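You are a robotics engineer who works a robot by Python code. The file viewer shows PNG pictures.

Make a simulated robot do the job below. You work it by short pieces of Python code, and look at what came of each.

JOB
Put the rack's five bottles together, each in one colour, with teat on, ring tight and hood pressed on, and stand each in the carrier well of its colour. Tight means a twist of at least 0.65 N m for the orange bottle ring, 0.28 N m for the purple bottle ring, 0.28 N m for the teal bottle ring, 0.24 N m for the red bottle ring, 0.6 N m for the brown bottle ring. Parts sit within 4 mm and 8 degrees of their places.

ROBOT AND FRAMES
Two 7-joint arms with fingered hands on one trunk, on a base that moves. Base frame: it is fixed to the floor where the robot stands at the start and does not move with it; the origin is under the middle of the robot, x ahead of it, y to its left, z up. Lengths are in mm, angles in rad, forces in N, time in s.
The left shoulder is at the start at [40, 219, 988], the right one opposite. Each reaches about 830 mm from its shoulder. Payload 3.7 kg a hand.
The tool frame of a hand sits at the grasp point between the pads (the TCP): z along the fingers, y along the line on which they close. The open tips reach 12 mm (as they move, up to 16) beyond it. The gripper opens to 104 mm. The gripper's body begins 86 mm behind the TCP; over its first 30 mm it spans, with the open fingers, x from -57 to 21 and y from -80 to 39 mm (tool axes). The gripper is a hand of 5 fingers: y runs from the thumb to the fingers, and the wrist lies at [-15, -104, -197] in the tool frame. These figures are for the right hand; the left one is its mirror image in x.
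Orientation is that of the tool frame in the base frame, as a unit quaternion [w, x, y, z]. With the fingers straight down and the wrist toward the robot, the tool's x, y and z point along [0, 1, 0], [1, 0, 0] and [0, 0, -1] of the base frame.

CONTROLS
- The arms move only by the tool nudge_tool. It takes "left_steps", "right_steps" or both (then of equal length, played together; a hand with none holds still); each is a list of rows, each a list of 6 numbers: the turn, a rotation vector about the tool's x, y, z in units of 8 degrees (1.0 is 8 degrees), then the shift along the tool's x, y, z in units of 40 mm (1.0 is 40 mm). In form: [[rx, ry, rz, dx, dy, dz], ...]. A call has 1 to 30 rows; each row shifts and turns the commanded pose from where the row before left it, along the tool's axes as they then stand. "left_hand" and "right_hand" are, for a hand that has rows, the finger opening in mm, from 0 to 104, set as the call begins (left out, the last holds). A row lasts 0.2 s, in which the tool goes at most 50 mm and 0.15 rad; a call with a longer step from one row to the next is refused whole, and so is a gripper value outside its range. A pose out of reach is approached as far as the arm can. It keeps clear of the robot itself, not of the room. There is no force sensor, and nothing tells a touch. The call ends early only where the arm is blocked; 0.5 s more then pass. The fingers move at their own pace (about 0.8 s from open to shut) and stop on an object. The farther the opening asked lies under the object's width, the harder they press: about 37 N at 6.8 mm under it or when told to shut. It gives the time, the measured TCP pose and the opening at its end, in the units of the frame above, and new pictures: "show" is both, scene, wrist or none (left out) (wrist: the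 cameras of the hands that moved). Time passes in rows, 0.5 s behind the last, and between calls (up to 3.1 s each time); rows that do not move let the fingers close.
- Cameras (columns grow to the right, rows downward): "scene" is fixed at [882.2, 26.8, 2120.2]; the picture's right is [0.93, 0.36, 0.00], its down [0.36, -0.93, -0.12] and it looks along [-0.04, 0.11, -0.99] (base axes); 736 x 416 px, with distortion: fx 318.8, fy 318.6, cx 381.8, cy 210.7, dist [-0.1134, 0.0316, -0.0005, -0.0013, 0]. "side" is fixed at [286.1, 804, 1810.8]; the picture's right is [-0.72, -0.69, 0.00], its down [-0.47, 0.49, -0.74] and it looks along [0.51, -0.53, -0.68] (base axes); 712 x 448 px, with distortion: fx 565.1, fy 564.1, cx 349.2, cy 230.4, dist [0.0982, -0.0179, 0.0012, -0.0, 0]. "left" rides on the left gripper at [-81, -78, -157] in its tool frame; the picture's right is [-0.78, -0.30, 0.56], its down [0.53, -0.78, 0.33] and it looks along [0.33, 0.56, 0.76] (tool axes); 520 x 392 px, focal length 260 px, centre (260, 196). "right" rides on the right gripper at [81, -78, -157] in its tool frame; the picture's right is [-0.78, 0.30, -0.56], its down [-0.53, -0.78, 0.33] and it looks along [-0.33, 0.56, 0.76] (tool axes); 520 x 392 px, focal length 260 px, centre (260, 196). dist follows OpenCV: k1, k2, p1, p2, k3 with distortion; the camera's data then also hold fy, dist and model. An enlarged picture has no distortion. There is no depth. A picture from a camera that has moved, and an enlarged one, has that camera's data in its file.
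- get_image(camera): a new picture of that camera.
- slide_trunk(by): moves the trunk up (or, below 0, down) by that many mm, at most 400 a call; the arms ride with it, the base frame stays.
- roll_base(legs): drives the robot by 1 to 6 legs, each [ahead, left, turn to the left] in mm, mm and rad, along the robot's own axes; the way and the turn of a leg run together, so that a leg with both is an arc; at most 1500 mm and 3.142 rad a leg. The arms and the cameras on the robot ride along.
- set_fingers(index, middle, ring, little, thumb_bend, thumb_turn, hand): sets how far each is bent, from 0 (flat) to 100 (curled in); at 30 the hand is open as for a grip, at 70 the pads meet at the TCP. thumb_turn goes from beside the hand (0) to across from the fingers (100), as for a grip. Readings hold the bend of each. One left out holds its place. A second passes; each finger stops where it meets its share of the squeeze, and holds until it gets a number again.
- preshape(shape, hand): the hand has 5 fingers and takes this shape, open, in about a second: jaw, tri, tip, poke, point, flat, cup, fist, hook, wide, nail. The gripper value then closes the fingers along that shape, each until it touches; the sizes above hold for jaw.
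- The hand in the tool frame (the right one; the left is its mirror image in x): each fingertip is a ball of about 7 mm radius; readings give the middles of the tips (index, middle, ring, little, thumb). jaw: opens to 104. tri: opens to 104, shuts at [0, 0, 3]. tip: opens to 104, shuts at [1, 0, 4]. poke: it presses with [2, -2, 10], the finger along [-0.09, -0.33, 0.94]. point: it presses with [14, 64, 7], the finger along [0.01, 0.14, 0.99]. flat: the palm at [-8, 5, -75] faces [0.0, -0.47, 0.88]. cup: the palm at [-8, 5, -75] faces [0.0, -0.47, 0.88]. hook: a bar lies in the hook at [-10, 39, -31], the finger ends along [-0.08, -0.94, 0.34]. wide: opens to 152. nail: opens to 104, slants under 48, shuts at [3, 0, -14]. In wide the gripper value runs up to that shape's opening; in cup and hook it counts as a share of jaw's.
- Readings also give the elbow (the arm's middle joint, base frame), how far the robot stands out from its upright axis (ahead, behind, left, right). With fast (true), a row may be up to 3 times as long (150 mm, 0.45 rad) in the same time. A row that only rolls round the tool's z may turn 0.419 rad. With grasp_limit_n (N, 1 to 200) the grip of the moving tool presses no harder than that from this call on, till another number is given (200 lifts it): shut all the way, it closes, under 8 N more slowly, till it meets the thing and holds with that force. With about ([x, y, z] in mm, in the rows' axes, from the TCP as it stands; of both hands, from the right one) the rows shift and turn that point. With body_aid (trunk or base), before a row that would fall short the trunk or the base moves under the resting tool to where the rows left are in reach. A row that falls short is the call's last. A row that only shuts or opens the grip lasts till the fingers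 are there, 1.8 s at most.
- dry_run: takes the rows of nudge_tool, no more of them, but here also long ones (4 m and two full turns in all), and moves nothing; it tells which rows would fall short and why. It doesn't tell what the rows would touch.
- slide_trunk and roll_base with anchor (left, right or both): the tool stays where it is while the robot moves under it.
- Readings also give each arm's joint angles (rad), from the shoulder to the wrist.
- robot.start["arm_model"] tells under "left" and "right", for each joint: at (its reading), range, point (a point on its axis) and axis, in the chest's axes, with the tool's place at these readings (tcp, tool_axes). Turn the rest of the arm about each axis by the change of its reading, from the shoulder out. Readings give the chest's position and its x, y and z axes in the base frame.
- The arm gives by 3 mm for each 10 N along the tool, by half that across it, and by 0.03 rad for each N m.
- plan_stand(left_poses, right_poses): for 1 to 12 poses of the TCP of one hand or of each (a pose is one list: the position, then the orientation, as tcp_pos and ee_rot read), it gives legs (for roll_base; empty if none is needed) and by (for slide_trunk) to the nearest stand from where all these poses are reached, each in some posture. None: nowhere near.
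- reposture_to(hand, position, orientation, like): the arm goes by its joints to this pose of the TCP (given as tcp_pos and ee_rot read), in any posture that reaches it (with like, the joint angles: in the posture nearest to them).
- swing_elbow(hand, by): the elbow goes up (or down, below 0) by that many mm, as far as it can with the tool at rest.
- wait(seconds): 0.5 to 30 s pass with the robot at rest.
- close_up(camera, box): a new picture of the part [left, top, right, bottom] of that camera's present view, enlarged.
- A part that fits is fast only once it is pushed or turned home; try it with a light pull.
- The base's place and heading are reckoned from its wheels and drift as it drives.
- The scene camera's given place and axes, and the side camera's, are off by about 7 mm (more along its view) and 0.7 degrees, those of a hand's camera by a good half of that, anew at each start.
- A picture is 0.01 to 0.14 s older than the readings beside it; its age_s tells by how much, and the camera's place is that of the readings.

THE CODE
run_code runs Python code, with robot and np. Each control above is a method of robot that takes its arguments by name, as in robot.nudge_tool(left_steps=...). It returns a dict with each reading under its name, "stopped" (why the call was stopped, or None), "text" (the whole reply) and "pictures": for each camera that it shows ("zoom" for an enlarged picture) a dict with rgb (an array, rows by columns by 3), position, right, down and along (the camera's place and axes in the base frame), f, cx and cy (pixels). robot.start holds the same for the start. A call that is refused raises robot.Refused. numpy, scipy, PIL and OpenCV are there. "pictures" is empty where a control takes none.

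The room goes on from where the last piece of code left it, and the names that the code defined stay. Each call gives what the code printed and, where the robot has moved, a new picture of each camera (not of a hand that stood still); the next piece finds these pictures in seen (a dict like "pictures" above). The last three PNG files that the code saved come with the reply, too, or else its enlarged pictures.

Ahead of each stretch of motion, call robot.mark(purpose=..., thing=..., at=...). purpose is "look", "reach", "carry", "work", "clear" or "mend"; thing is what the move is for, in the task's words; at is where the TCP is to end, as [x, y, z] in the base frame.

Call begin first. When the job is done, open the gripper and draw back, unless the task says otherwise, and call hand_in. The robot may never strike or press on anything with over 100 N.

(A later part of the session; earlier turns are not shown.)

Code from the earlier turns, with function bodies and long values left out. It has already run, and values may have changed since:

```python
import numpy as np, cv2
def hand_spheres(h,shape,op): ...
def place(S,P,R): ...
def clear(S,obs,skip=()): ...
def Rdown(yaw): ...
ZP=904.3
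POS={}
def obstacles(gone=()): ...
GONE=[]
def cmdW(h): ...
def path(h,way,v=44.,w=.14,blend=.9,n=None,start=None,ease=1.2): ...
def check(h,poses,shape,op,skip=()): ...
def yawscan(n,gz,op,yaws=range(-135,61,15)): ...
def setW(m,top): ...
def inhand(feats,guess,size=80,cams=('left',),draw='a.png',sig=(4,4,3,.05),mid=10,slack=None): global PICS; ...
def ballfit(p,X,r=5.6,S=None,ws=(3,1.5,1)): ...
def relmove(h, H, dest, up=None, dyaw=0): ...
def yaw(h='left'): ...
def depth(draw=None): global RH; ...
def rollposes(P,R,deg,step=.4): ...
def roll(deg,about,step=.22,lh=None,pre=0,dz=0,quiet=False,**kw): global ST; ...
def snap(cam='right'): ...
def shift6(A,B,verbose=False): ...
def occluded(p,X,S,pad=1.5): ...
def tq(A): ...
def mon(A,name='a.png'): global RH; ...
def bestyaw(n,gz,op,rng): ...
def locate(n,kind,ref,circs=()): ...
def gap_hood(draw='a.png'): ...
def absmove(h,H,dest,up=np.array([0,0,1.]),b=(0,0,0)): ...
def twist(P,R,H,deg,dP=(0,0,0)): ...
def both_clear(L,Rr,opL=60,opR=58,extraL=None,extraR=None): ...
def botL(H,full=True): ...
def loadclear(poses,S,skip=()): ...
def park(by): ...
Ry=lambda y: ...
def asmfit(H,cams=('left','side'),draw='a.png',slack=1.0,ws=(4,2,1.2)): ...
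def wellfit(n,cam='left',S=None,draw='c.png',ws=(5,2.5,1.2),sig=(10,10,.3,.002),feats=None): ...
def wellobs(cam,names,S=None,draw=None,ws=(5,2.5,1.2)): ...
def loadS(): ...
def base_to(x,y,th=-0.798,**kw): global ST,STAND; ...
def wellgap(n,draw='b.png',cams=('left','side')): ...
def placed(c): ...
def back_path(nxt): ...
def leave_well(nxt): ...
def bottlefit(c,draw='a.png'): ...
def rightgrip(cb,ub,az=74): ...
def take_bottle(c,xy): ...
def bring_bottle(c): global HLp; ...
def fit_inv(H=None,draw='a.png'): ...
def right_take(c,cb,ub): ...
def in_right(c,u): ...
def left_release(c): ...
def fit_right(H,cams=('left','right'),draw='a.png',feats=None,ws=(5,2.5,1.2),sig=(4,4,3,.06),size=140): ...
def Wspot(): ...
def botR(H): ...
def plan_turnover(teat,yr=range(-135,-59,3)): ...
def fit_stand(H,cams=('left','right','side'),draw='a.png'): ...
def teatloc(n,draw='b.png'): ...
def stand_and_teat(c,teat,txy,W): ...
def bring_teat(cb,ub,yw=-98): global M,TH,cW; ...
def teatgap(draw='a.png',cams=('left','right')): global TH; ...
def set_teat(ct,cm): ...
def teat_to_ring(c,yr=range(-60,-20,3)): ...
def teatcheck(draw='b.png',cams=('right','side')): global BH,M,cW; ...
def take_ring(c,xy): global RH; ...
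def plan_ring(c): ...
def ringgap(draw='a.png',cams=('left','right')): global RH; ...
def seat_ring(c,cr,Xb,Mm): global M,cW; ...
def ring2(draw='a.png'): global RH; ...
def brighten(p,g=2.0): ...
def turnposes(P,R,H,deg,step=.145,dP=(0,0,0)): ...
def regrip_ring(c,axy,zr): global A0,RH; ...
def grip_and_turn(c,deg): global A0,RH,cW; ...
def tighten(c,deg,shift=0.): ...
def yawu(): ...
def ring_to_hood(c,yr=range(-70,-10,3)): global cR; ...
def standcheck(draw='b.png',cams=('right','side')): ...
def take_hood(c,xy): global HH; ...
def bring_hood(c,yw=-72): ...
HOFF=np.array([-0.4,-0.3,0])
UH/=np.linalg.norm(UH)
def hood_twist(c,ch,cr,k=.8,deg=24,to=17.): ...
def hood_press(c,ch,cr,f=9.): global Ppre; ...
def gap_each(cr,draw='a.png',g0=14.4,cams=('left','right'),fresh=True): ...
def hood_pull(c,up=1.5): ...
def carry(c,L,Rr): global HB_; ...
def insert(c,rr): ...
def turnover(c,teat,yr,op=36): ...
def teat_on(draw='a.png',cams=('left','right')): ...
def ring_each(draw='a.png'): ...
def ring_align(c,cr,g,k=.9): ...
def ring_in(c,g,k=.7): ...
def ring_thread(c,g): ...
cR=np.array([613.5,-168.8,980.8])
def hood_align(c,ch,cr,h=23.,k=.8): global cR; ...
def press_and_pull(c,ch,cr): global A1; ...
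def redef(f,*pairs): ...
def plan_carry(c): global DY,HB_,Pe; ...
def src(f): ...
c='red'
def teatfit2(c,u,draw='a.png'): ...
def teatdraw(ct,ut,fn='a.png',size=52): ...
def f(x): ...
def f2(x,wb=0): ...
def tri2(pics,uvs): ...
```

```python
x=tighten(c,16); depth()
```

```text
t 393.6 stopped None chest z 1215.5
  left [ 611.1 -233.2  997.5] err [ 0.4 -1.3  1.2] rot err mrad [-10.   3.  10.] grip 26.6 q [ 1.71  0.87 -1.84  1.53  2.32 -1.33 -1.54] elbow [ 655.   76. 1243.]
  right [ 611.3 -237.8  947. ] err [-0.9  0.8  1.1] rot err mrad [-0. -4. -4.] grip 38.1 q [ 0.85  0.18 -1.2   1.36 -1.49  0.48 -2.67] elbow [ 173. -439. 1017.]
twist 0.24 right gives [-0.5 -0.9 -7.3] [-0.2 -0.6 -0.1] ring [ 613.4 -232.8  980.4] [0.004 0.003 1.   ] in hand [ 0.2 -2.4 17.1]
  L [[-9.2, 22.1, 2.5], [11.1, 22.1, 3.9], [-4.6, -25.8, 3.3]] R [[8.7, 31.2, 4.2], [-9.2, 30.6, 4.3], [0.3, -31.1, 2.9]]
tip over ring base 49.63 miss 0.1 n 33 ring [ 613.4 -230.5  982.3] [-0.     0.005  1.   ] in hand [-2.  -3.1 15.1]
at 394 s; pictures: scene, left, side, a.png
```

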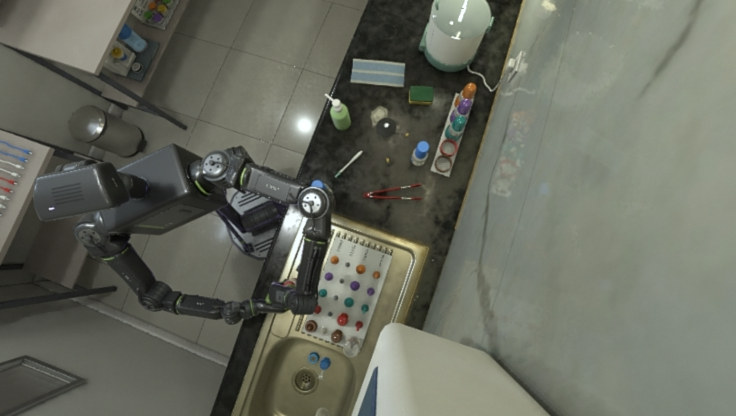

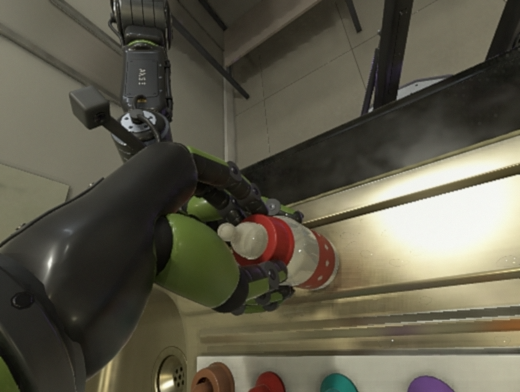

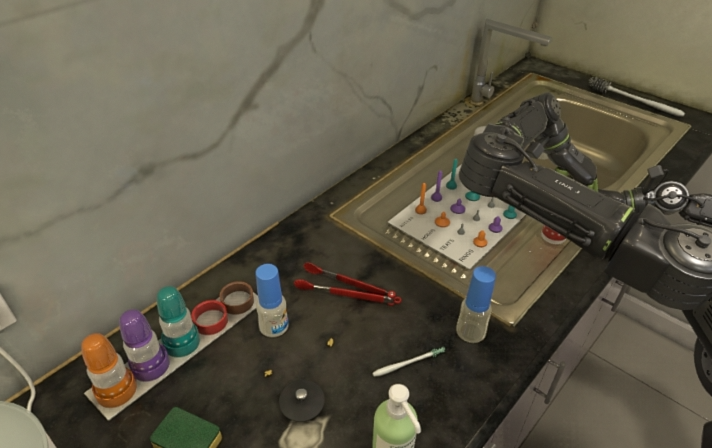

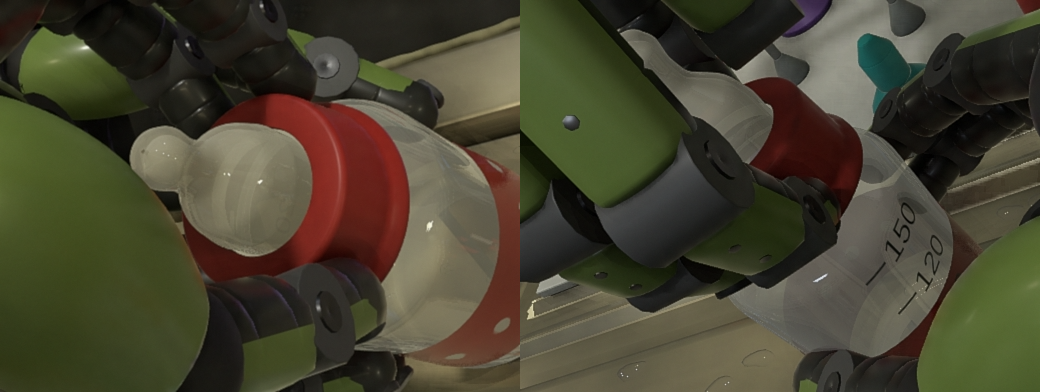

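```python
x=tighten(c,9,-1.0); depth()
```

```text
t 394.4 stopped None chest z 1215.5
  left [ 611.6 -231.2  997.5] err [ 1.2 -0.6  1.2] rot err mrad [-5.  4. 19.] grip 26.6 q [ 1.69  0.83 -1.82  1.48  2.32 -1.44 -1.66] elbow [ 654.   61. 1239.]
  right [ 611.1 -236.8  947.6] err [-1.1  1.8  1.7] rot err mrad [-1. -6. -6.] grip 37.4 q [ 0.85  0.18 -1.2   1.36 -1.49  0.48 -2.66] elbow [ 170. -437. 1014.]
twist 0.33 right gives [ 0.3 -2.3 -9.8] [ 0.1 -0.1 -0.3] ring [ 614.  -230.8  981.3] [0.004 0.011 1.   ] in hand [-0.1 -2.5 16.2]
  L [[-9.2, 22.1, 2.5], [10.8, 22.0, 4.4], [-4.6, -25.8, 3.3]] R [[8.7, 31.2, 4.2], [-9.2, 30.6, 4.3], [1.0, -31.1, 2.6]]
tip over ring base 49.58 miss 0.0 n 32 ring [ 613.9 -229.9  982.2] [0.002 0.009 1.   ] in hand [-0.9 -2.6 15.3]
at 394 s; pictures: scene, left, side, a.png
```

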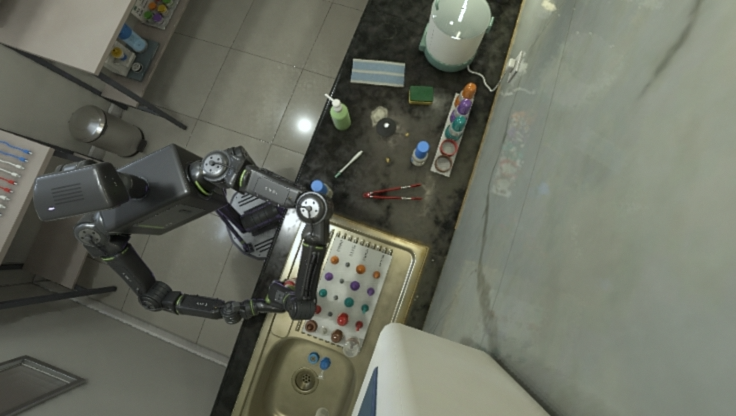

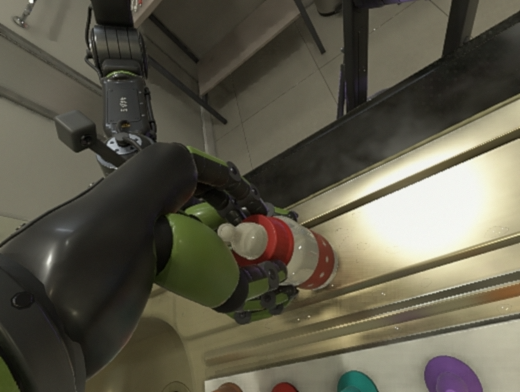

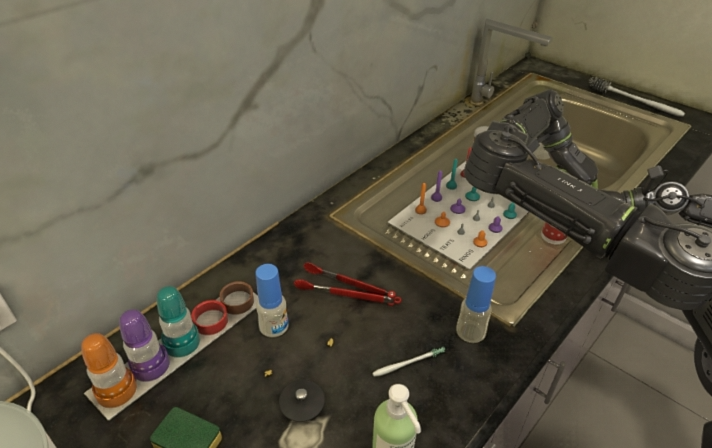

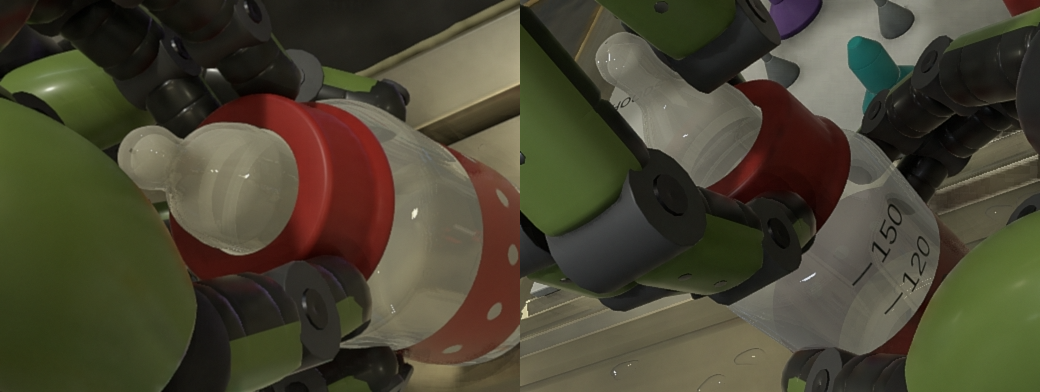

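```python
x=tighten(c,6,-0.3); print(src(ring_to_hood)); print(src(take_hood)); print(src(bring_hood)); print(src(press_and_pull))
```

```text
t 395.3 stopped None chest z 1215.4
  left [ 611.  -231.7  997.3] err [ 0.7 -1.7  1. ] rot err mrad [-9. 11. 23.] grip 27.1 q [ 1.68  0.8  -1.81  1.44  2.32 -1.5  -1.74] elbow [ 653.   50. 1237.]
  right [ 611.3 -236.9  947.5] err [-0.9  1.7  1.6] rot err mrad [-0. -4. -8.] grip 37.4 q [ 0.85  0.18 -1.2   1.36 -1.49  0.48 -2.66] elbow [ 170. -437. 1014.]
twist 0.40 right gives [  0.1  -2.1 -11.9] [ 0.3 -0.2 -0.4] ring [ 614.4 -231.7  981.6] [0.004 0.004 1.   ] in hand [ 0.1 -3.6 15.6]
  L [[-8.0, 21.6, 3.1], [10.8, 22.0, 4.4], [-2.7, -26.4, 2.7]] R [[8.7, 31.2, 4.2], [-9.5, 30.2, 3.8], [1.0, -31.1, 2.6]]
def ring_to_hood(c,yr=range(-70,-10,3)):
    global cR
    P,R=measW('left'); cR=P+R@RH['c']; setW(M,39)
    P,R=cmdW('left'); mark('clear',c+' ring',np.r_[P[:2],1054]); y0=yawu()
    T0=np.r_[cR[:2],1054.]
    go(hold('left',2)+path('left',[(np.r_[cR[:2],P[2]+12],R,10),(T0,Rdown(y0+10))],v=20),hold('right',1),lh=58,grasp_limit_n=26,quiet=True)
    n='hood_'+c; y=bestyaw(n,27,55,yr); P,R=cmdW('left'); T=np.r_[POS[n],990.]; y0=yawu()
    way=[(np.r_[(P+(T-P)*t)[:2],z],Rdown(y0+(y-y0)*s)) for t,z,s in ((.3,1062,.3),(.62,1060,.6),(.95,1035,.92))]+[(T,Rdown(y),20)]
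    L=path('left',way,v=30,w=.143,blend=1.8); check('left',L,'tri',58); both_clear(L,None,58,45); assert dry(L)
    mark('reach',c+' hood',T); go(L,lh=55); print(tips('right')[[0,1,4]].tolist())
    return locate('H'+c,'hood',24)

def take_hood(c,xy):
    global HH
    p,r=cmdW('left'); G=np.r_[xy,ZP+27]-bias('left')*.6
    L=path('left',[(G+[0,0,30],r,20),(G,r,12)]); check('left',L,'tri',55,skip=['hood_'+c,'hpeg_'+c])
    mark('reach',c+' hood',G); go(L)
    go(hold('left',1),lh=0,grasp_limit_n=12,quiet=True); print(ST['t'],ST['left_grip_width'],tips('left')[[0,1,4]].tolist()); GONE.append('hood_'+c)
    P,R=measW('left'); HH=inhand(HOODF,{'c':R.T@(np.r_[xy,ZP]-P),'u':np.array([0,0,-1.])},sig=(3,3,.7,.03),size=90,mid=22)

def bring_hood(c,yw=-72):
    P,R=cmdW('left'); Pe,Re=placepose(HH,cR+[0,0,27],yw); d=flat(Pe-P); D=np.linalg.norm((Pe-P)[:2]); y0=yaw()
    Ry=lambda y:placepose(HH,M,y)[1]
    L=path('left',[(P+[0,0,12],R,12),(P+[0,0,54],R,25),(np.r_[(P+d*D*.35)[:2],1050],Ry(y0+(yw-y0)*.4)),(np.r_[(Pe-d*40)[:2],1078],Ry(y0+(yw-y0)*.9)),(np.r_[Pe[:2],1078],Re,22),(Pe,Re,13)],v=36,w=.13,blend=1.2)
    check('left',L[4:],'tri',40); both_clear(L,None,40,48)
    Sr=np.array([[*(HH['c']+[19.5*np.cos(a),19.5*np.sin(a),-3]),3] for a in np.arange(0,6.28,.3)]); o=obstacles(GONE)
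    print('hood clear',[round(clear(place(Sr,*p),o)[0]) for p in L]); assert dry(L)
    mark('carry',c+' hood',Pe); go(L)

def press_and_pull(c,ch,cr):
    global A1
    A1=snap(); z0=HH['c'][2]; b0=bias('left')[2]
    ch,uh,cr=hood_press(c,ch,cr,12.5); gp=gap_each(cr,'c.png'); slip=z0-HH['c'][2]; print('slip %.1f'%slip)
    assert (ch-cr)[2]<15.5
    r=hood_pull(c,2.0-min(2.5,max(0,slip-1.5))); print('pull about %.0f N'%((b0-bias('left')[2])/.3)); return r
at 395 s; pictures: scene, left, side, a.png
```

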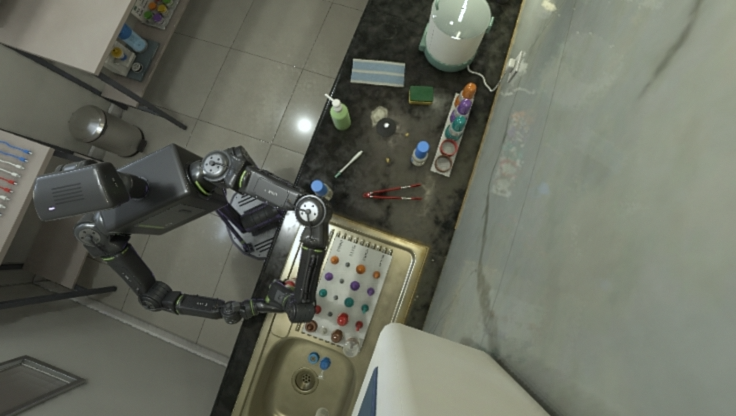

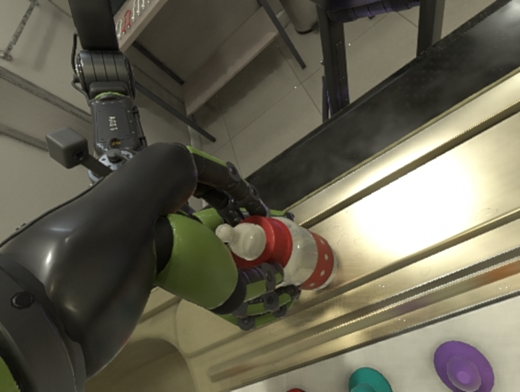

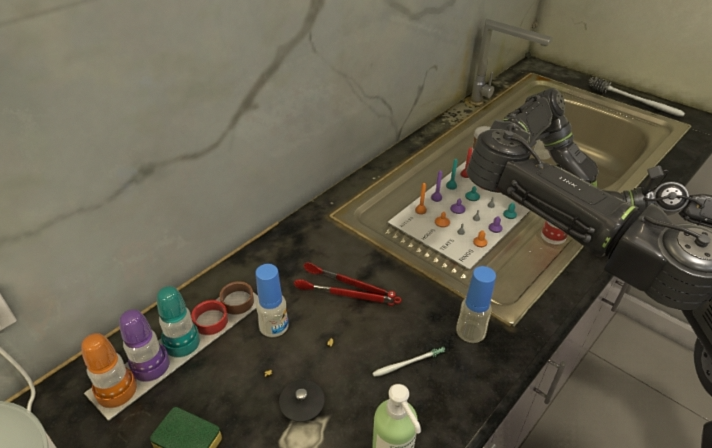

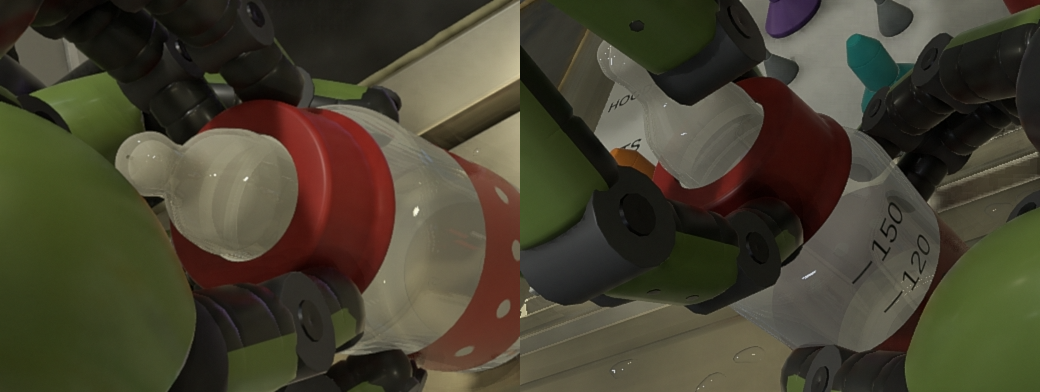

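```python
yawscan('hood_red',27,55,range(-135,31,7))
o=obstacles(GONE+['hood_red','hpeg_red']); S=hand_spheres('left','tri',55)
print([(y,clear(place(S,np.r_[POS['hood_red'],ZP+27],Rdown(y)),o)[:2]) for y in range(-130,0,10)])
```

```text
hood_red [(-135, 6), (-128, 4), (-121, -2), (-114, -7), (-107, -10), (-100, -11), (-93, -10), (-86, -8), (-79, -7), (-72, -7), (-65, -5), (-58, -2), (-51, -1), (-44, 1), (-37, 4), (-30, 8), (-23, 4), (-16, -2), (-9, -6), (-2, -5), (5, 1), (12, 3), (19, 3), (26, 6)]
[(-130, (5.1, 'hood_brown')), (-120, (-2.8, 'hood_brown')), (-110, (-8.6, 'hood_brown')), (-100, (-11.1, 'hood_brown')), (-90, (-8.5, 'hood_brown')), (-80, (-6.7, 'hood_brown')), (-70, (-6.7, 'hood_brown')), (-60, (-3.0, 'hood_brown')), (-50, (-0.9, 'bottle_brown')), (-40, (2.4, 'bottle_brown')), (-30, (8.2, 'bottle_brown')), (-20, (1.4, 'bpeg_red')), (-10, (-5.9, 'bpeg_red'))]
at 395 s; pictures: none, as the robot has not moved
```

```python
print([(y,clear(place(S,np.r_[POS['hood_red'],ZP+27],Rdown(y)),o)[:2]) for y in list(range(-200,-125,8))+list(range(-36,-22,2))])
for y in (-30,-150,-165):
    L=[(np.r_[POS['hood_red'],z],Rdown(y)) for z in (1030,990,960,ZP+27)]
    P,R=cmdW('left'); y0=yawu(); T=L[0][0]
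    LL=path('left',[(np.r_[P[:2],1060],Rdown(y0+10))]+[(np.r_[(P+(T-P)*t)[:2],1060],Rdown(y0+(y-y0)*t)) for t in (.3,.6)]+L,v=30)
    print(y); check('left',LL,'tri',55,skip=['hood_red','hpeg_red','work'])
```

```text
[(-200, (0.7, 'tpeg_red')), (-192, (-1.4, 'tpeg_red')), (-184, (-5.8, 'bpeg_red')), (-176, (-6.7, 'bpeg_red')), (-168, (-3.3, 'bpeg_red')), (-160, (2.4, 'bpeg_red')), (-152, (5.2, 'tpeg_red')), (-144, (6.9, 'hood_brown')), (-136, (5.6, 'hood_brown')), (-128, (3.6, 'hood_brown')), (-36, (4.8, 'bottle_brown')), (-34, (6.1, 'bottle_brown')), (-32, (7.5, 'bottle_brown')), (-30, (8.2, 'bottle_brown')), (-28, (8.3, 'bottle_brown')), (-26, (7.0, 'bpeg_red')), (-24, (5.1, 'bpeg_red'))]
-30
left 24 rows; clear (4.4, 'work', 0) over top 14 arm 101.8 ik err 0.001 margin 0.17 q [ 1.86  0.67 -2.4   1.33  1.27 -0.64  1.22] elbow [ 648.   16. 1273.]
-150
left 15 rows; clear (4.3, 'work', 0) over top 14 arm 114.7 ik err 0.294 margin 0.15 q [ 1.46  0.52 -1.66  0.45  2.31 -1.61 -1.93] elbow [ 638.  -38. 1183.]
-165
left 15 rows; clear (-1.3, 'bpeg_red', 14) over top 14 arm 116.0 ik err 0.392 margin 0.00 q [ 1.58  0.43 -2.31  0.43  2.85 -1.65 -2.27] elbow [ 630.  -63. 1205.]
at 395 s; pictures: none, as the robot has not moved
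```

```python
y=-29; P,R=cmdW('left'); y0=yawu()+10; P=np.r_[P[:2],1054.]; R=Rdown(y0); T=np.r_[POS['hood_red'],990.]
way=[(np.r_[(P+(T-P)*t)[:2],z],Rdown(y0+(y-y0)*s)) for t,z,s in ((.3,1062,.3),(.62,1060,.6),(.95,1035,.92))]+[(T,Rdown(y),20),(np.r_[T[:2],ZP+27],Rdown(y),15)]
L=path('left',way,v=30,w=.143,blend=1.8,start=(P,R))
print([(round(p[0][2]),)+clear(place(S,*p),o)[:2] for p in L])
```

```text
[(1054, 20.1, 'work'), (1056, 15.4, 'work'), (1057, 12.3, 'work'), (1059, 14.2, 'work'), (1060, 21.5, 'work'), (1062, 34.0, 'work'), (1062, 49.1, 'work'), (1061, 65.8, 'work'), (1061, 83.4, 'work'), (1060, 100.7, 'work'), (1060, 108.8, 'work'), (1056, 106.2, 'bottle_brown'), (1052, 88.2, 'bottle_brown'), (1047, 71.7, 'bottle_brown'), (1043, 57.0, 'bottle_brown'), (1038, 44.8, 'bottle_brown'), (1028, 32.6, 'bottle_brown'), (1010, 20.5, 'bottle_brown'), (992, 12.4, 'bottle_brown'), (976, 9.5, 'bottle_brown'), (961, 8.2, 'bottle_brown'), (946, 8.2, 'bottle_brown'), (934, 8.2, 'bottle_brown'), (930, 8.2, 'bottle_brown')]
at 395 s; pictures: none, as the robot has not moved
```

```python
hxy=ring_to_hood(c,[-29]); print(cR)
cbb,ubb=bottlefit('brown')
```

```text
hood_red yaw -29 clear 8.2
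left 20 rows; clear (10.4, 'bottle_brown', 19) over top 74 arm 127.7 ik err 0.000 margin 0.16 q [ 1.99  0.68 -2.41  1.37  1.39 -0.72  1.14] elbow [ 641.   26. 1307.]
between hands min 61 at 3 [65, 66, 62, 61, 65, 69, 72, 79, 88, 99, 112, 125]
dry: every row is in reach
t 402.9 stopped None chest z 1222.1
  left [ 832.4 -282.7  990. ] err [0.8 0.6 0. ] rot err mrad [4. 5. 0.] grip 53.7 q [ 1.85  0.77 -2.15  1.37  1.26 -0.85  1.09] elbow [ 653.   50. 1280.]
[[8.9, 31.3, 4.0], [-8.4, 31.5, 4.0], [-1.2, -30.9, 2.3]]
Hred [ 829.9 -283.6  927. ] vs map [-1.7 -0.2] good 0.93
[ 614.441 -231.699  981.63 ]
fit [ 896.9 -347.7 1005.1] axis [0.044, 0.002, -0.999] sd [0.4 0.3 0.3] [0.3 0.3] feat(pic,j,n,good,bias) [(0, 0, 24, 23, 0.08), (0, 1, 28, 27, -0.1), (0, 2, 53, 46, -0.13)]
vs map [-0.7 -0.2 -0.7]
at 403 s; pictures: scene, right, left, side, a.png
```

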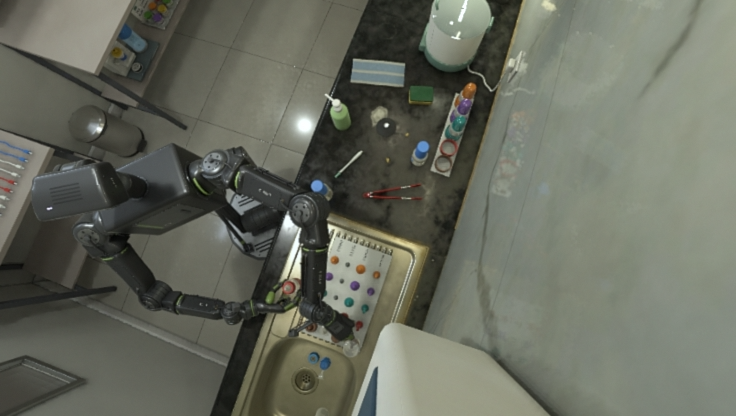

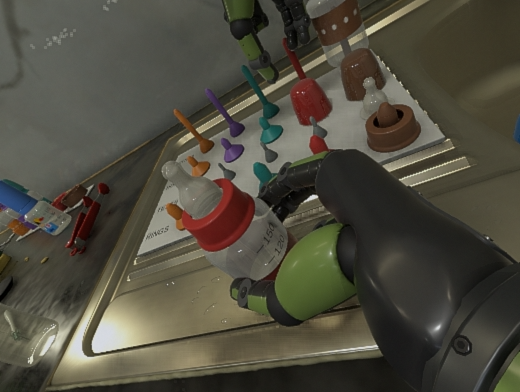

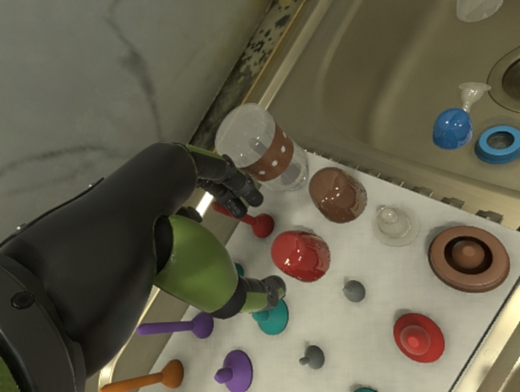

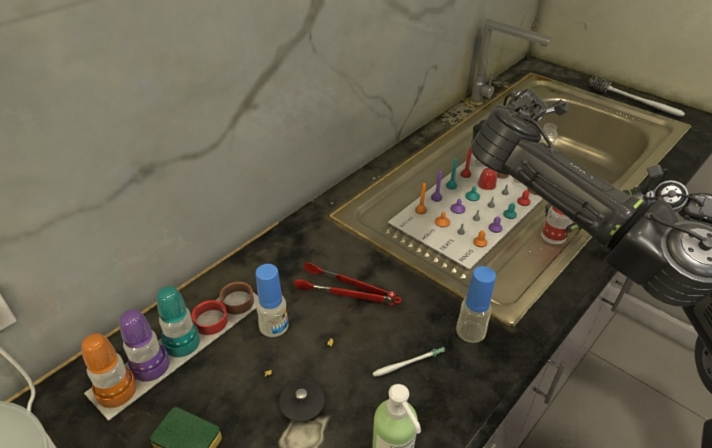

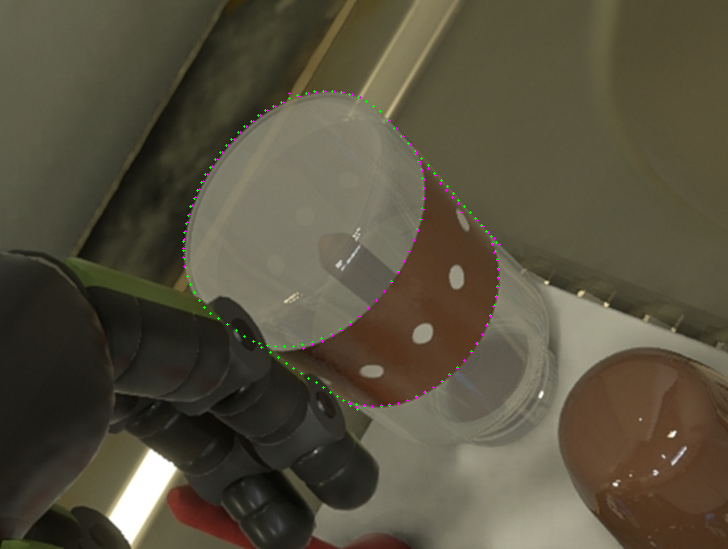

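```python
cR=np.array([614.0,-233.3,980.8])
take_hood(c,hxy)
```

```text
left 6 rows; clear (9.1, 'bottle_brown', 1) over top 14 arm 99.0 ik err 0.001 margin 0.39 q [ 1.73  0.73 -2.18  1.33  1.15 -0.76  1.2 ] elbow [ 653.   31. 1250.]
t 404.4 stopped None chest z 1222.1
  left [ 829.6 -284.2  929.4] err [ 0.2 -0.2 -1.1] rot err mrad [4. 5. 0.] grip 53.7 q [ 1.72  0.75 -2.15  1.34  1.15 -0.77  1.18] elbow [ 650.   37. 1246.]
406.1 36.2 [[-9.4, 25.6, 3.2], [9.0, 23.2, 3.5], [0.0, -27.4, 3.3]]
fit [ 827.6 -284.4  904. ] axis [0.015, 0.008, 1.0] sd [0.3 0.3 0.5] [0.5 0.9] feat(pic,j,n,good,bias) [(0, 0, 103, 88, 0.03)]
in hand [-1.5 -1.6 25.9] [ 0.014  0.005 -1.   ]
at 406 s; pictures: scene, left, side, a.png
```

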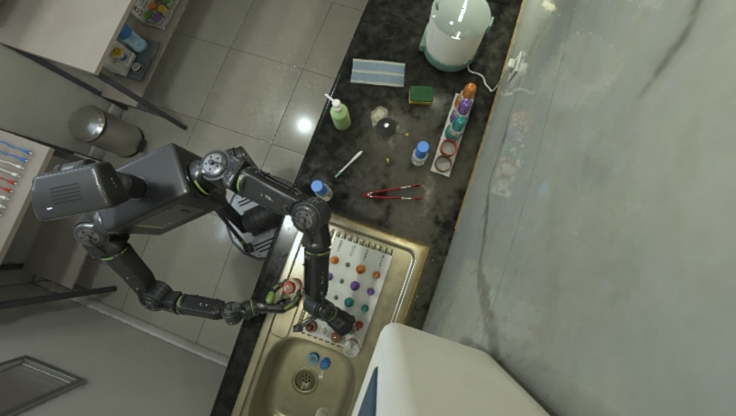

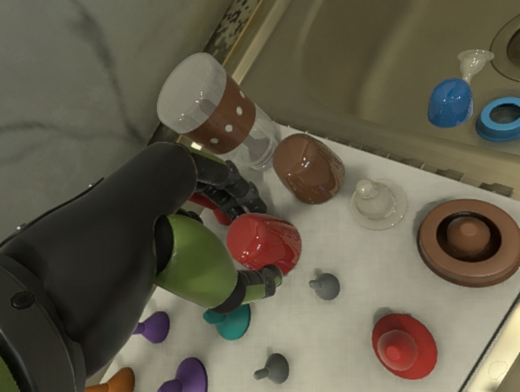

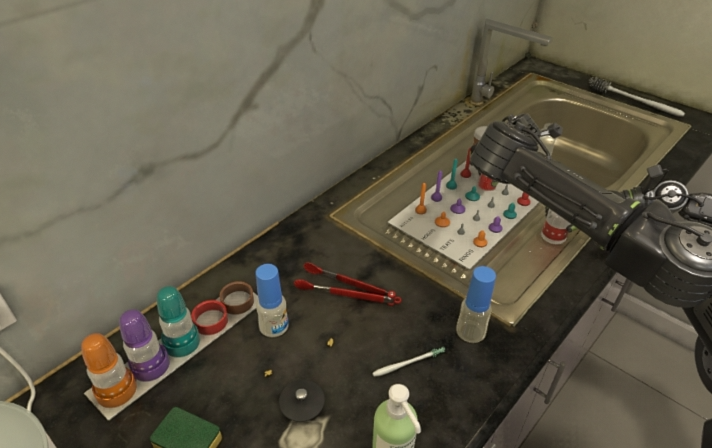

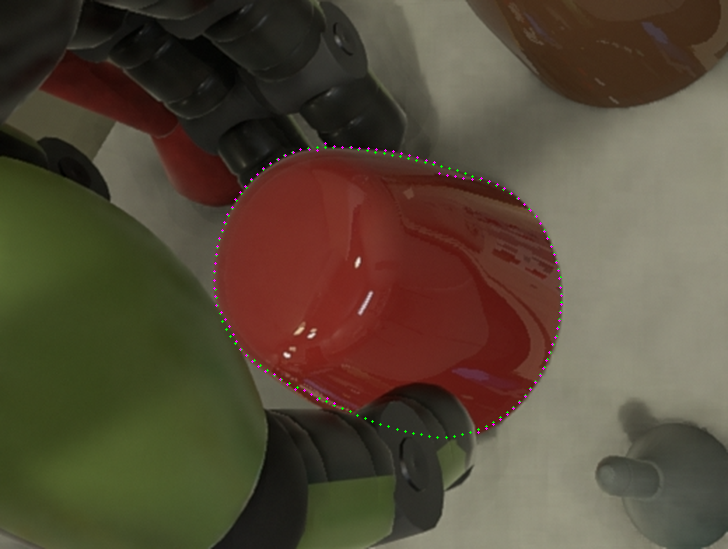

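```python
bring_hood(c); ch,uh,cr=gap_hood()
```

```text
left 11 rows; clear (6.4, 'work', 10) over top 107 arm 139.1 ik err 0.000 margin 0.34 q [ 2.07  1.1  -2.12  2.17  1.26 -0.84  0.73] elbow [ 636.  155. 1288.]
between hands min 46 at 14 [115, 122, 129, 123, 113, 105, 97, 91, 85, 81, 78, 69]
hood clear [-2, 3, 6, 29, 56, 80, 78, 44, 19, 17, 16, 6, 3, 3, 3]
dry: every row is in reach
t 409.6 stopped None chest z 1218.7
  left [ 615.8 -233.8 1033.6] err [ 0.2  0.5 -0.1] rot err mrad [1. 5. 3.] grip 36.3 q [ 2.06  1.11 -2.09  2.17  1.27 -0.86  0.72] elbow [ 634.  159. 1283.]
fit [ 615.9 -234.  1004.8] axis [0.027, 0.015, 1.0] sd [0.4 0.5 0.4] [0.4 0.5] feat(pic,j,n,good,bias) [(0, 0, 99, 70, 0.16), (1, 0, 104, 86, -0.05)]
fit [ 612.8 -234.1  980. ] axis [0.003, 0.001, 1.0] sd [0.5 0.5 0.7] [0.5 0.5] feat(pic,j,n,good,bias) [(0, 0, 64, 64, 0.02), (1, 0, 65, 57, -0.04)]
hood - ring [ 3.   0.  24.9] in hand [-0.3  0.2 28.8]
at 410 s; pictures: scene, left, side, a.png, b.png
```

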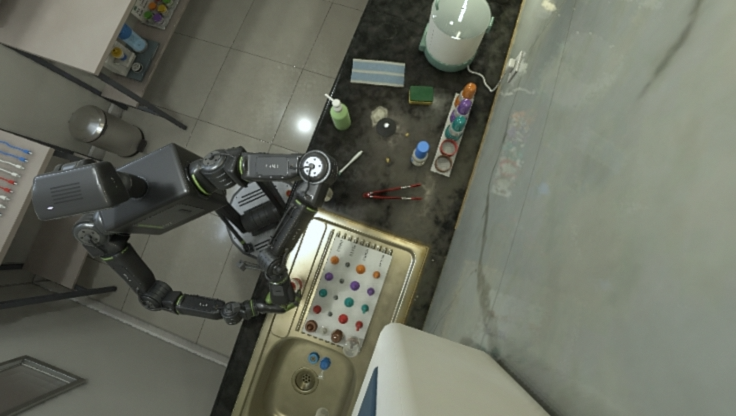

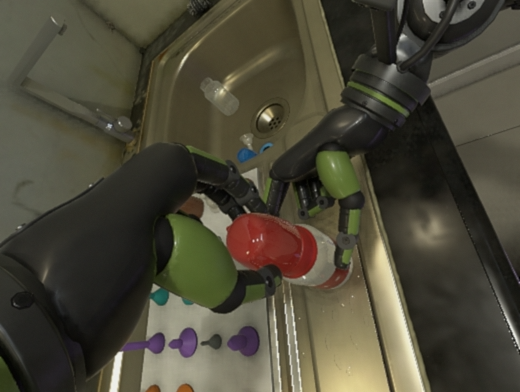

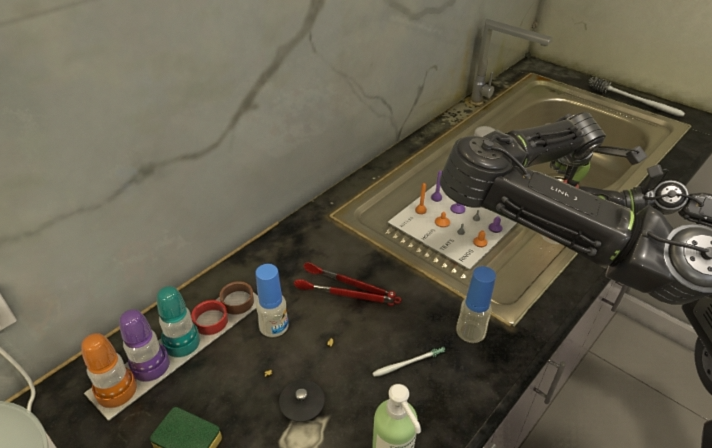

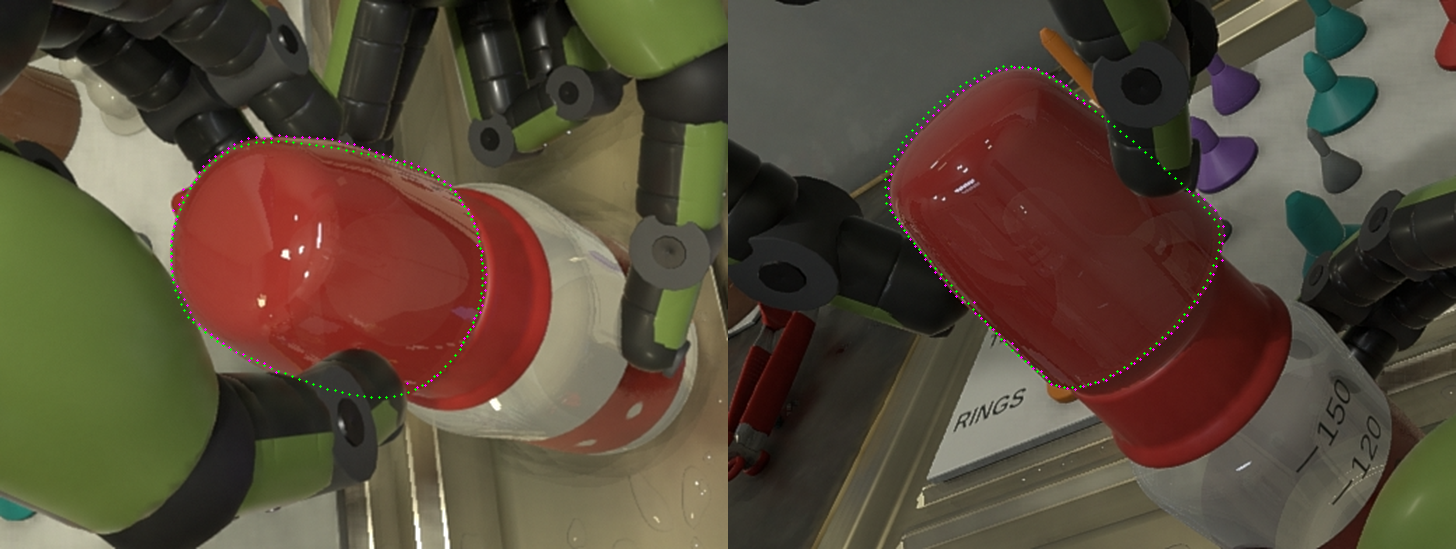

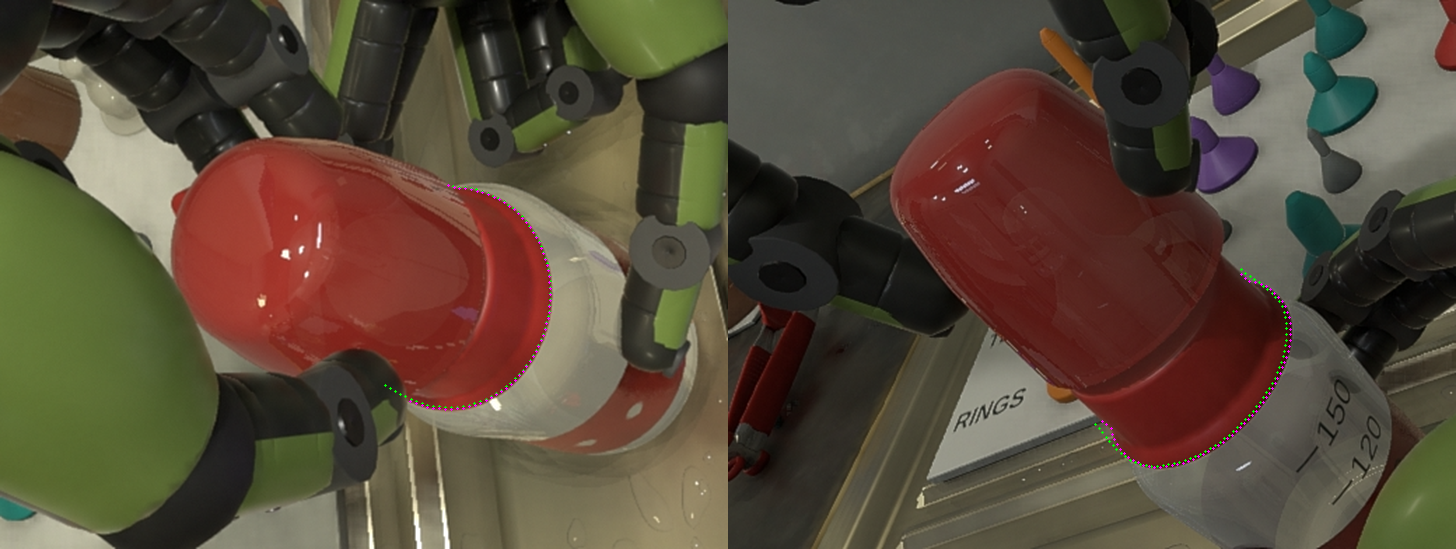

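```python
gp=gap_each(cr,'c.png',g0=24.9)
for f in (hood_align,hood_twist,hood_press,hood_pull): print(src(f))
```

```text
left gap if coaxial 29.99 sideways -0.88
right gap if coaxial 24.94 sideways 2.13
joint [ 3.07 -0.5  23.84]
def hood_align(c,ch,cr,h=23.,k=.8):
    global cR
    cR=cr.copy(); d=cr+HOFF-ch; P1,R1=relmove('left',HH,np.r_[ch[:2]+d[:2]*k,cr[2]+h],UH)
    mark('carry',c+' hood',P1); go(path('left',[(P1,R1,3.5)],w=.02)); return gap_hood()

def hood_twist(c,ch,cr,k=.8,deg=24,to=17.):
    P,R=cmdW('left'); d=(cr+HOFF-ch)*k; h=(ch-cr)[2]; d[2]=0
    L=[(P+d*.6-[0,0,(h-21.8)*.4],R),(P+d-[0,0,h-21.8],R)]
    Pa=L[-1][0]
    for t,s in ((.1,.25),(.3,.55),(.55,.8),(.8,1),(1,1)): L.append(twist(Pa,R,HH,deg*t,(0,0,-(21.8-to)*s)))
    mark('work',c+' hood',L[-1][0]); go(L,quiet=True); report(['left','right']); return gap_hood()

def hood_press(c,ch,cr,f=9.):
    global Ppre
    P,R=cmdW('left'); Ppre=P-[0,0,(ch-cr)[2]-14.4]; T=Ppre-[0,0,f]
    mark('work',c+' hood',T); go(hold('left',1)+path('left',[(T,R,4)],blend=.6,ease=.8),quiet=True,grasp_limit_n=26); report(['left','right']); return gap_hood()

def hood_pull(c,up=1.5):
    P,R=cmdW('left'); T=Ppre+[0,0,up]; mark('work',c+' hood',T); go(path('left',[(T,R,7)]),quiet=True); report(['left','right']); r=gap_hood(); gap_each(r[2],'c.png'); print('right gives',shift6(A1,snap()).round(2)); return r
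at 410 s; pictures: c.png
```

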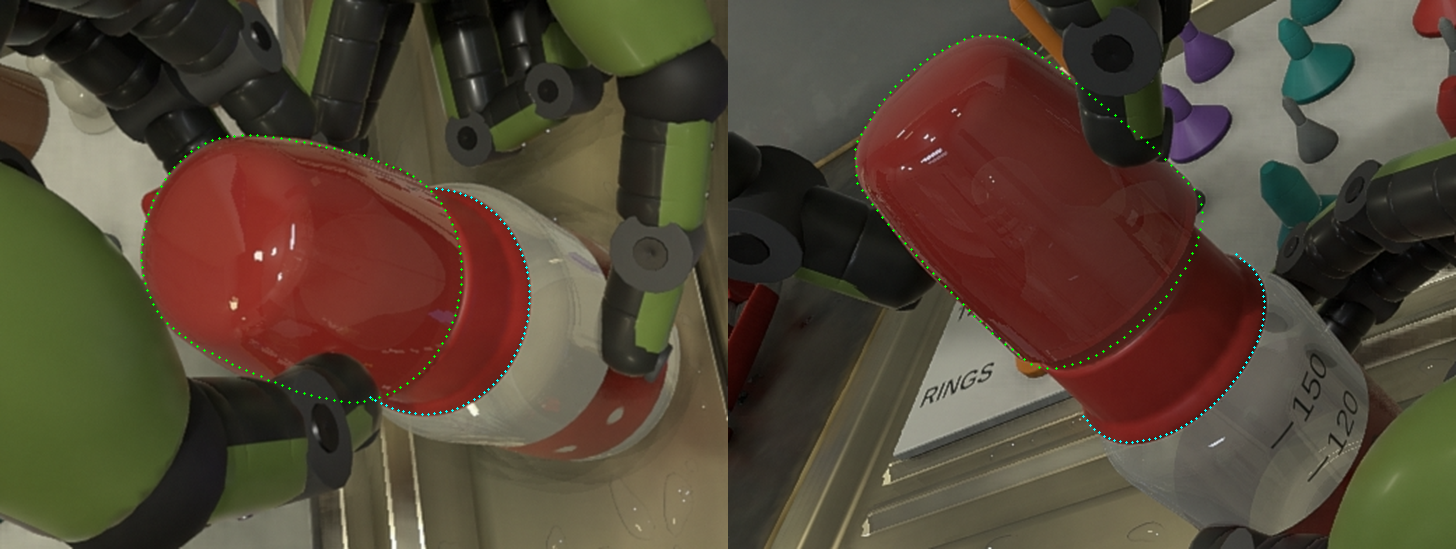

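```python
print(HOFF,UH)
ch,uh,cr=hood_align(c,ch,cr,h=23.7,k=.9); gp=gap_each(cr,'c.png',g0=23)
```

```text
[-0.4 -0.3  0. ] [0.015 0.008 1.   ]
t 410.6 stopped None chest z 1218.7
  left [ 612.2 -234.2 1032.6] err [0.1 0.6 0. ] rot err mrad [-1.  4.  7.] grip 36.3 q [ 2.05  1.1  -2.09  2.18  1.24 -0.87  0.75] elbow [ 632.  156. 1286.]
fit [ 612.5 -235.3 1003.4] axis [0.007, 0.012, 1.0] sd [0.4 0.5 0.4] [0.4 0.4] feat(pic,j,n,good,bias) [(0, 0, 96, 75, 0.12), (1, 0, 103, 85, -0.01)]
fit [ 613.  -234.2  979.7] axis [0.004, 0.001, 1.0] sd [0.6 0.5 0.7] [0.5 0.5] feat(pic,j,n,good,bias) [(0, 0, 59, 58, 0.02), (1, 0, 65, 57, -0.03)]
hood - ring [-0.5 -1.1 23.7] in hand [-0.8  1.1 29.2]
left gap if coaxial 24.23 sideways 1.41
right gap if coaxial 23.03 sideways 0.28
joint [-0.72 -1.23 24.14]
at 411 s; pictures: scene, left, side, a.png, b.png, c.png
```

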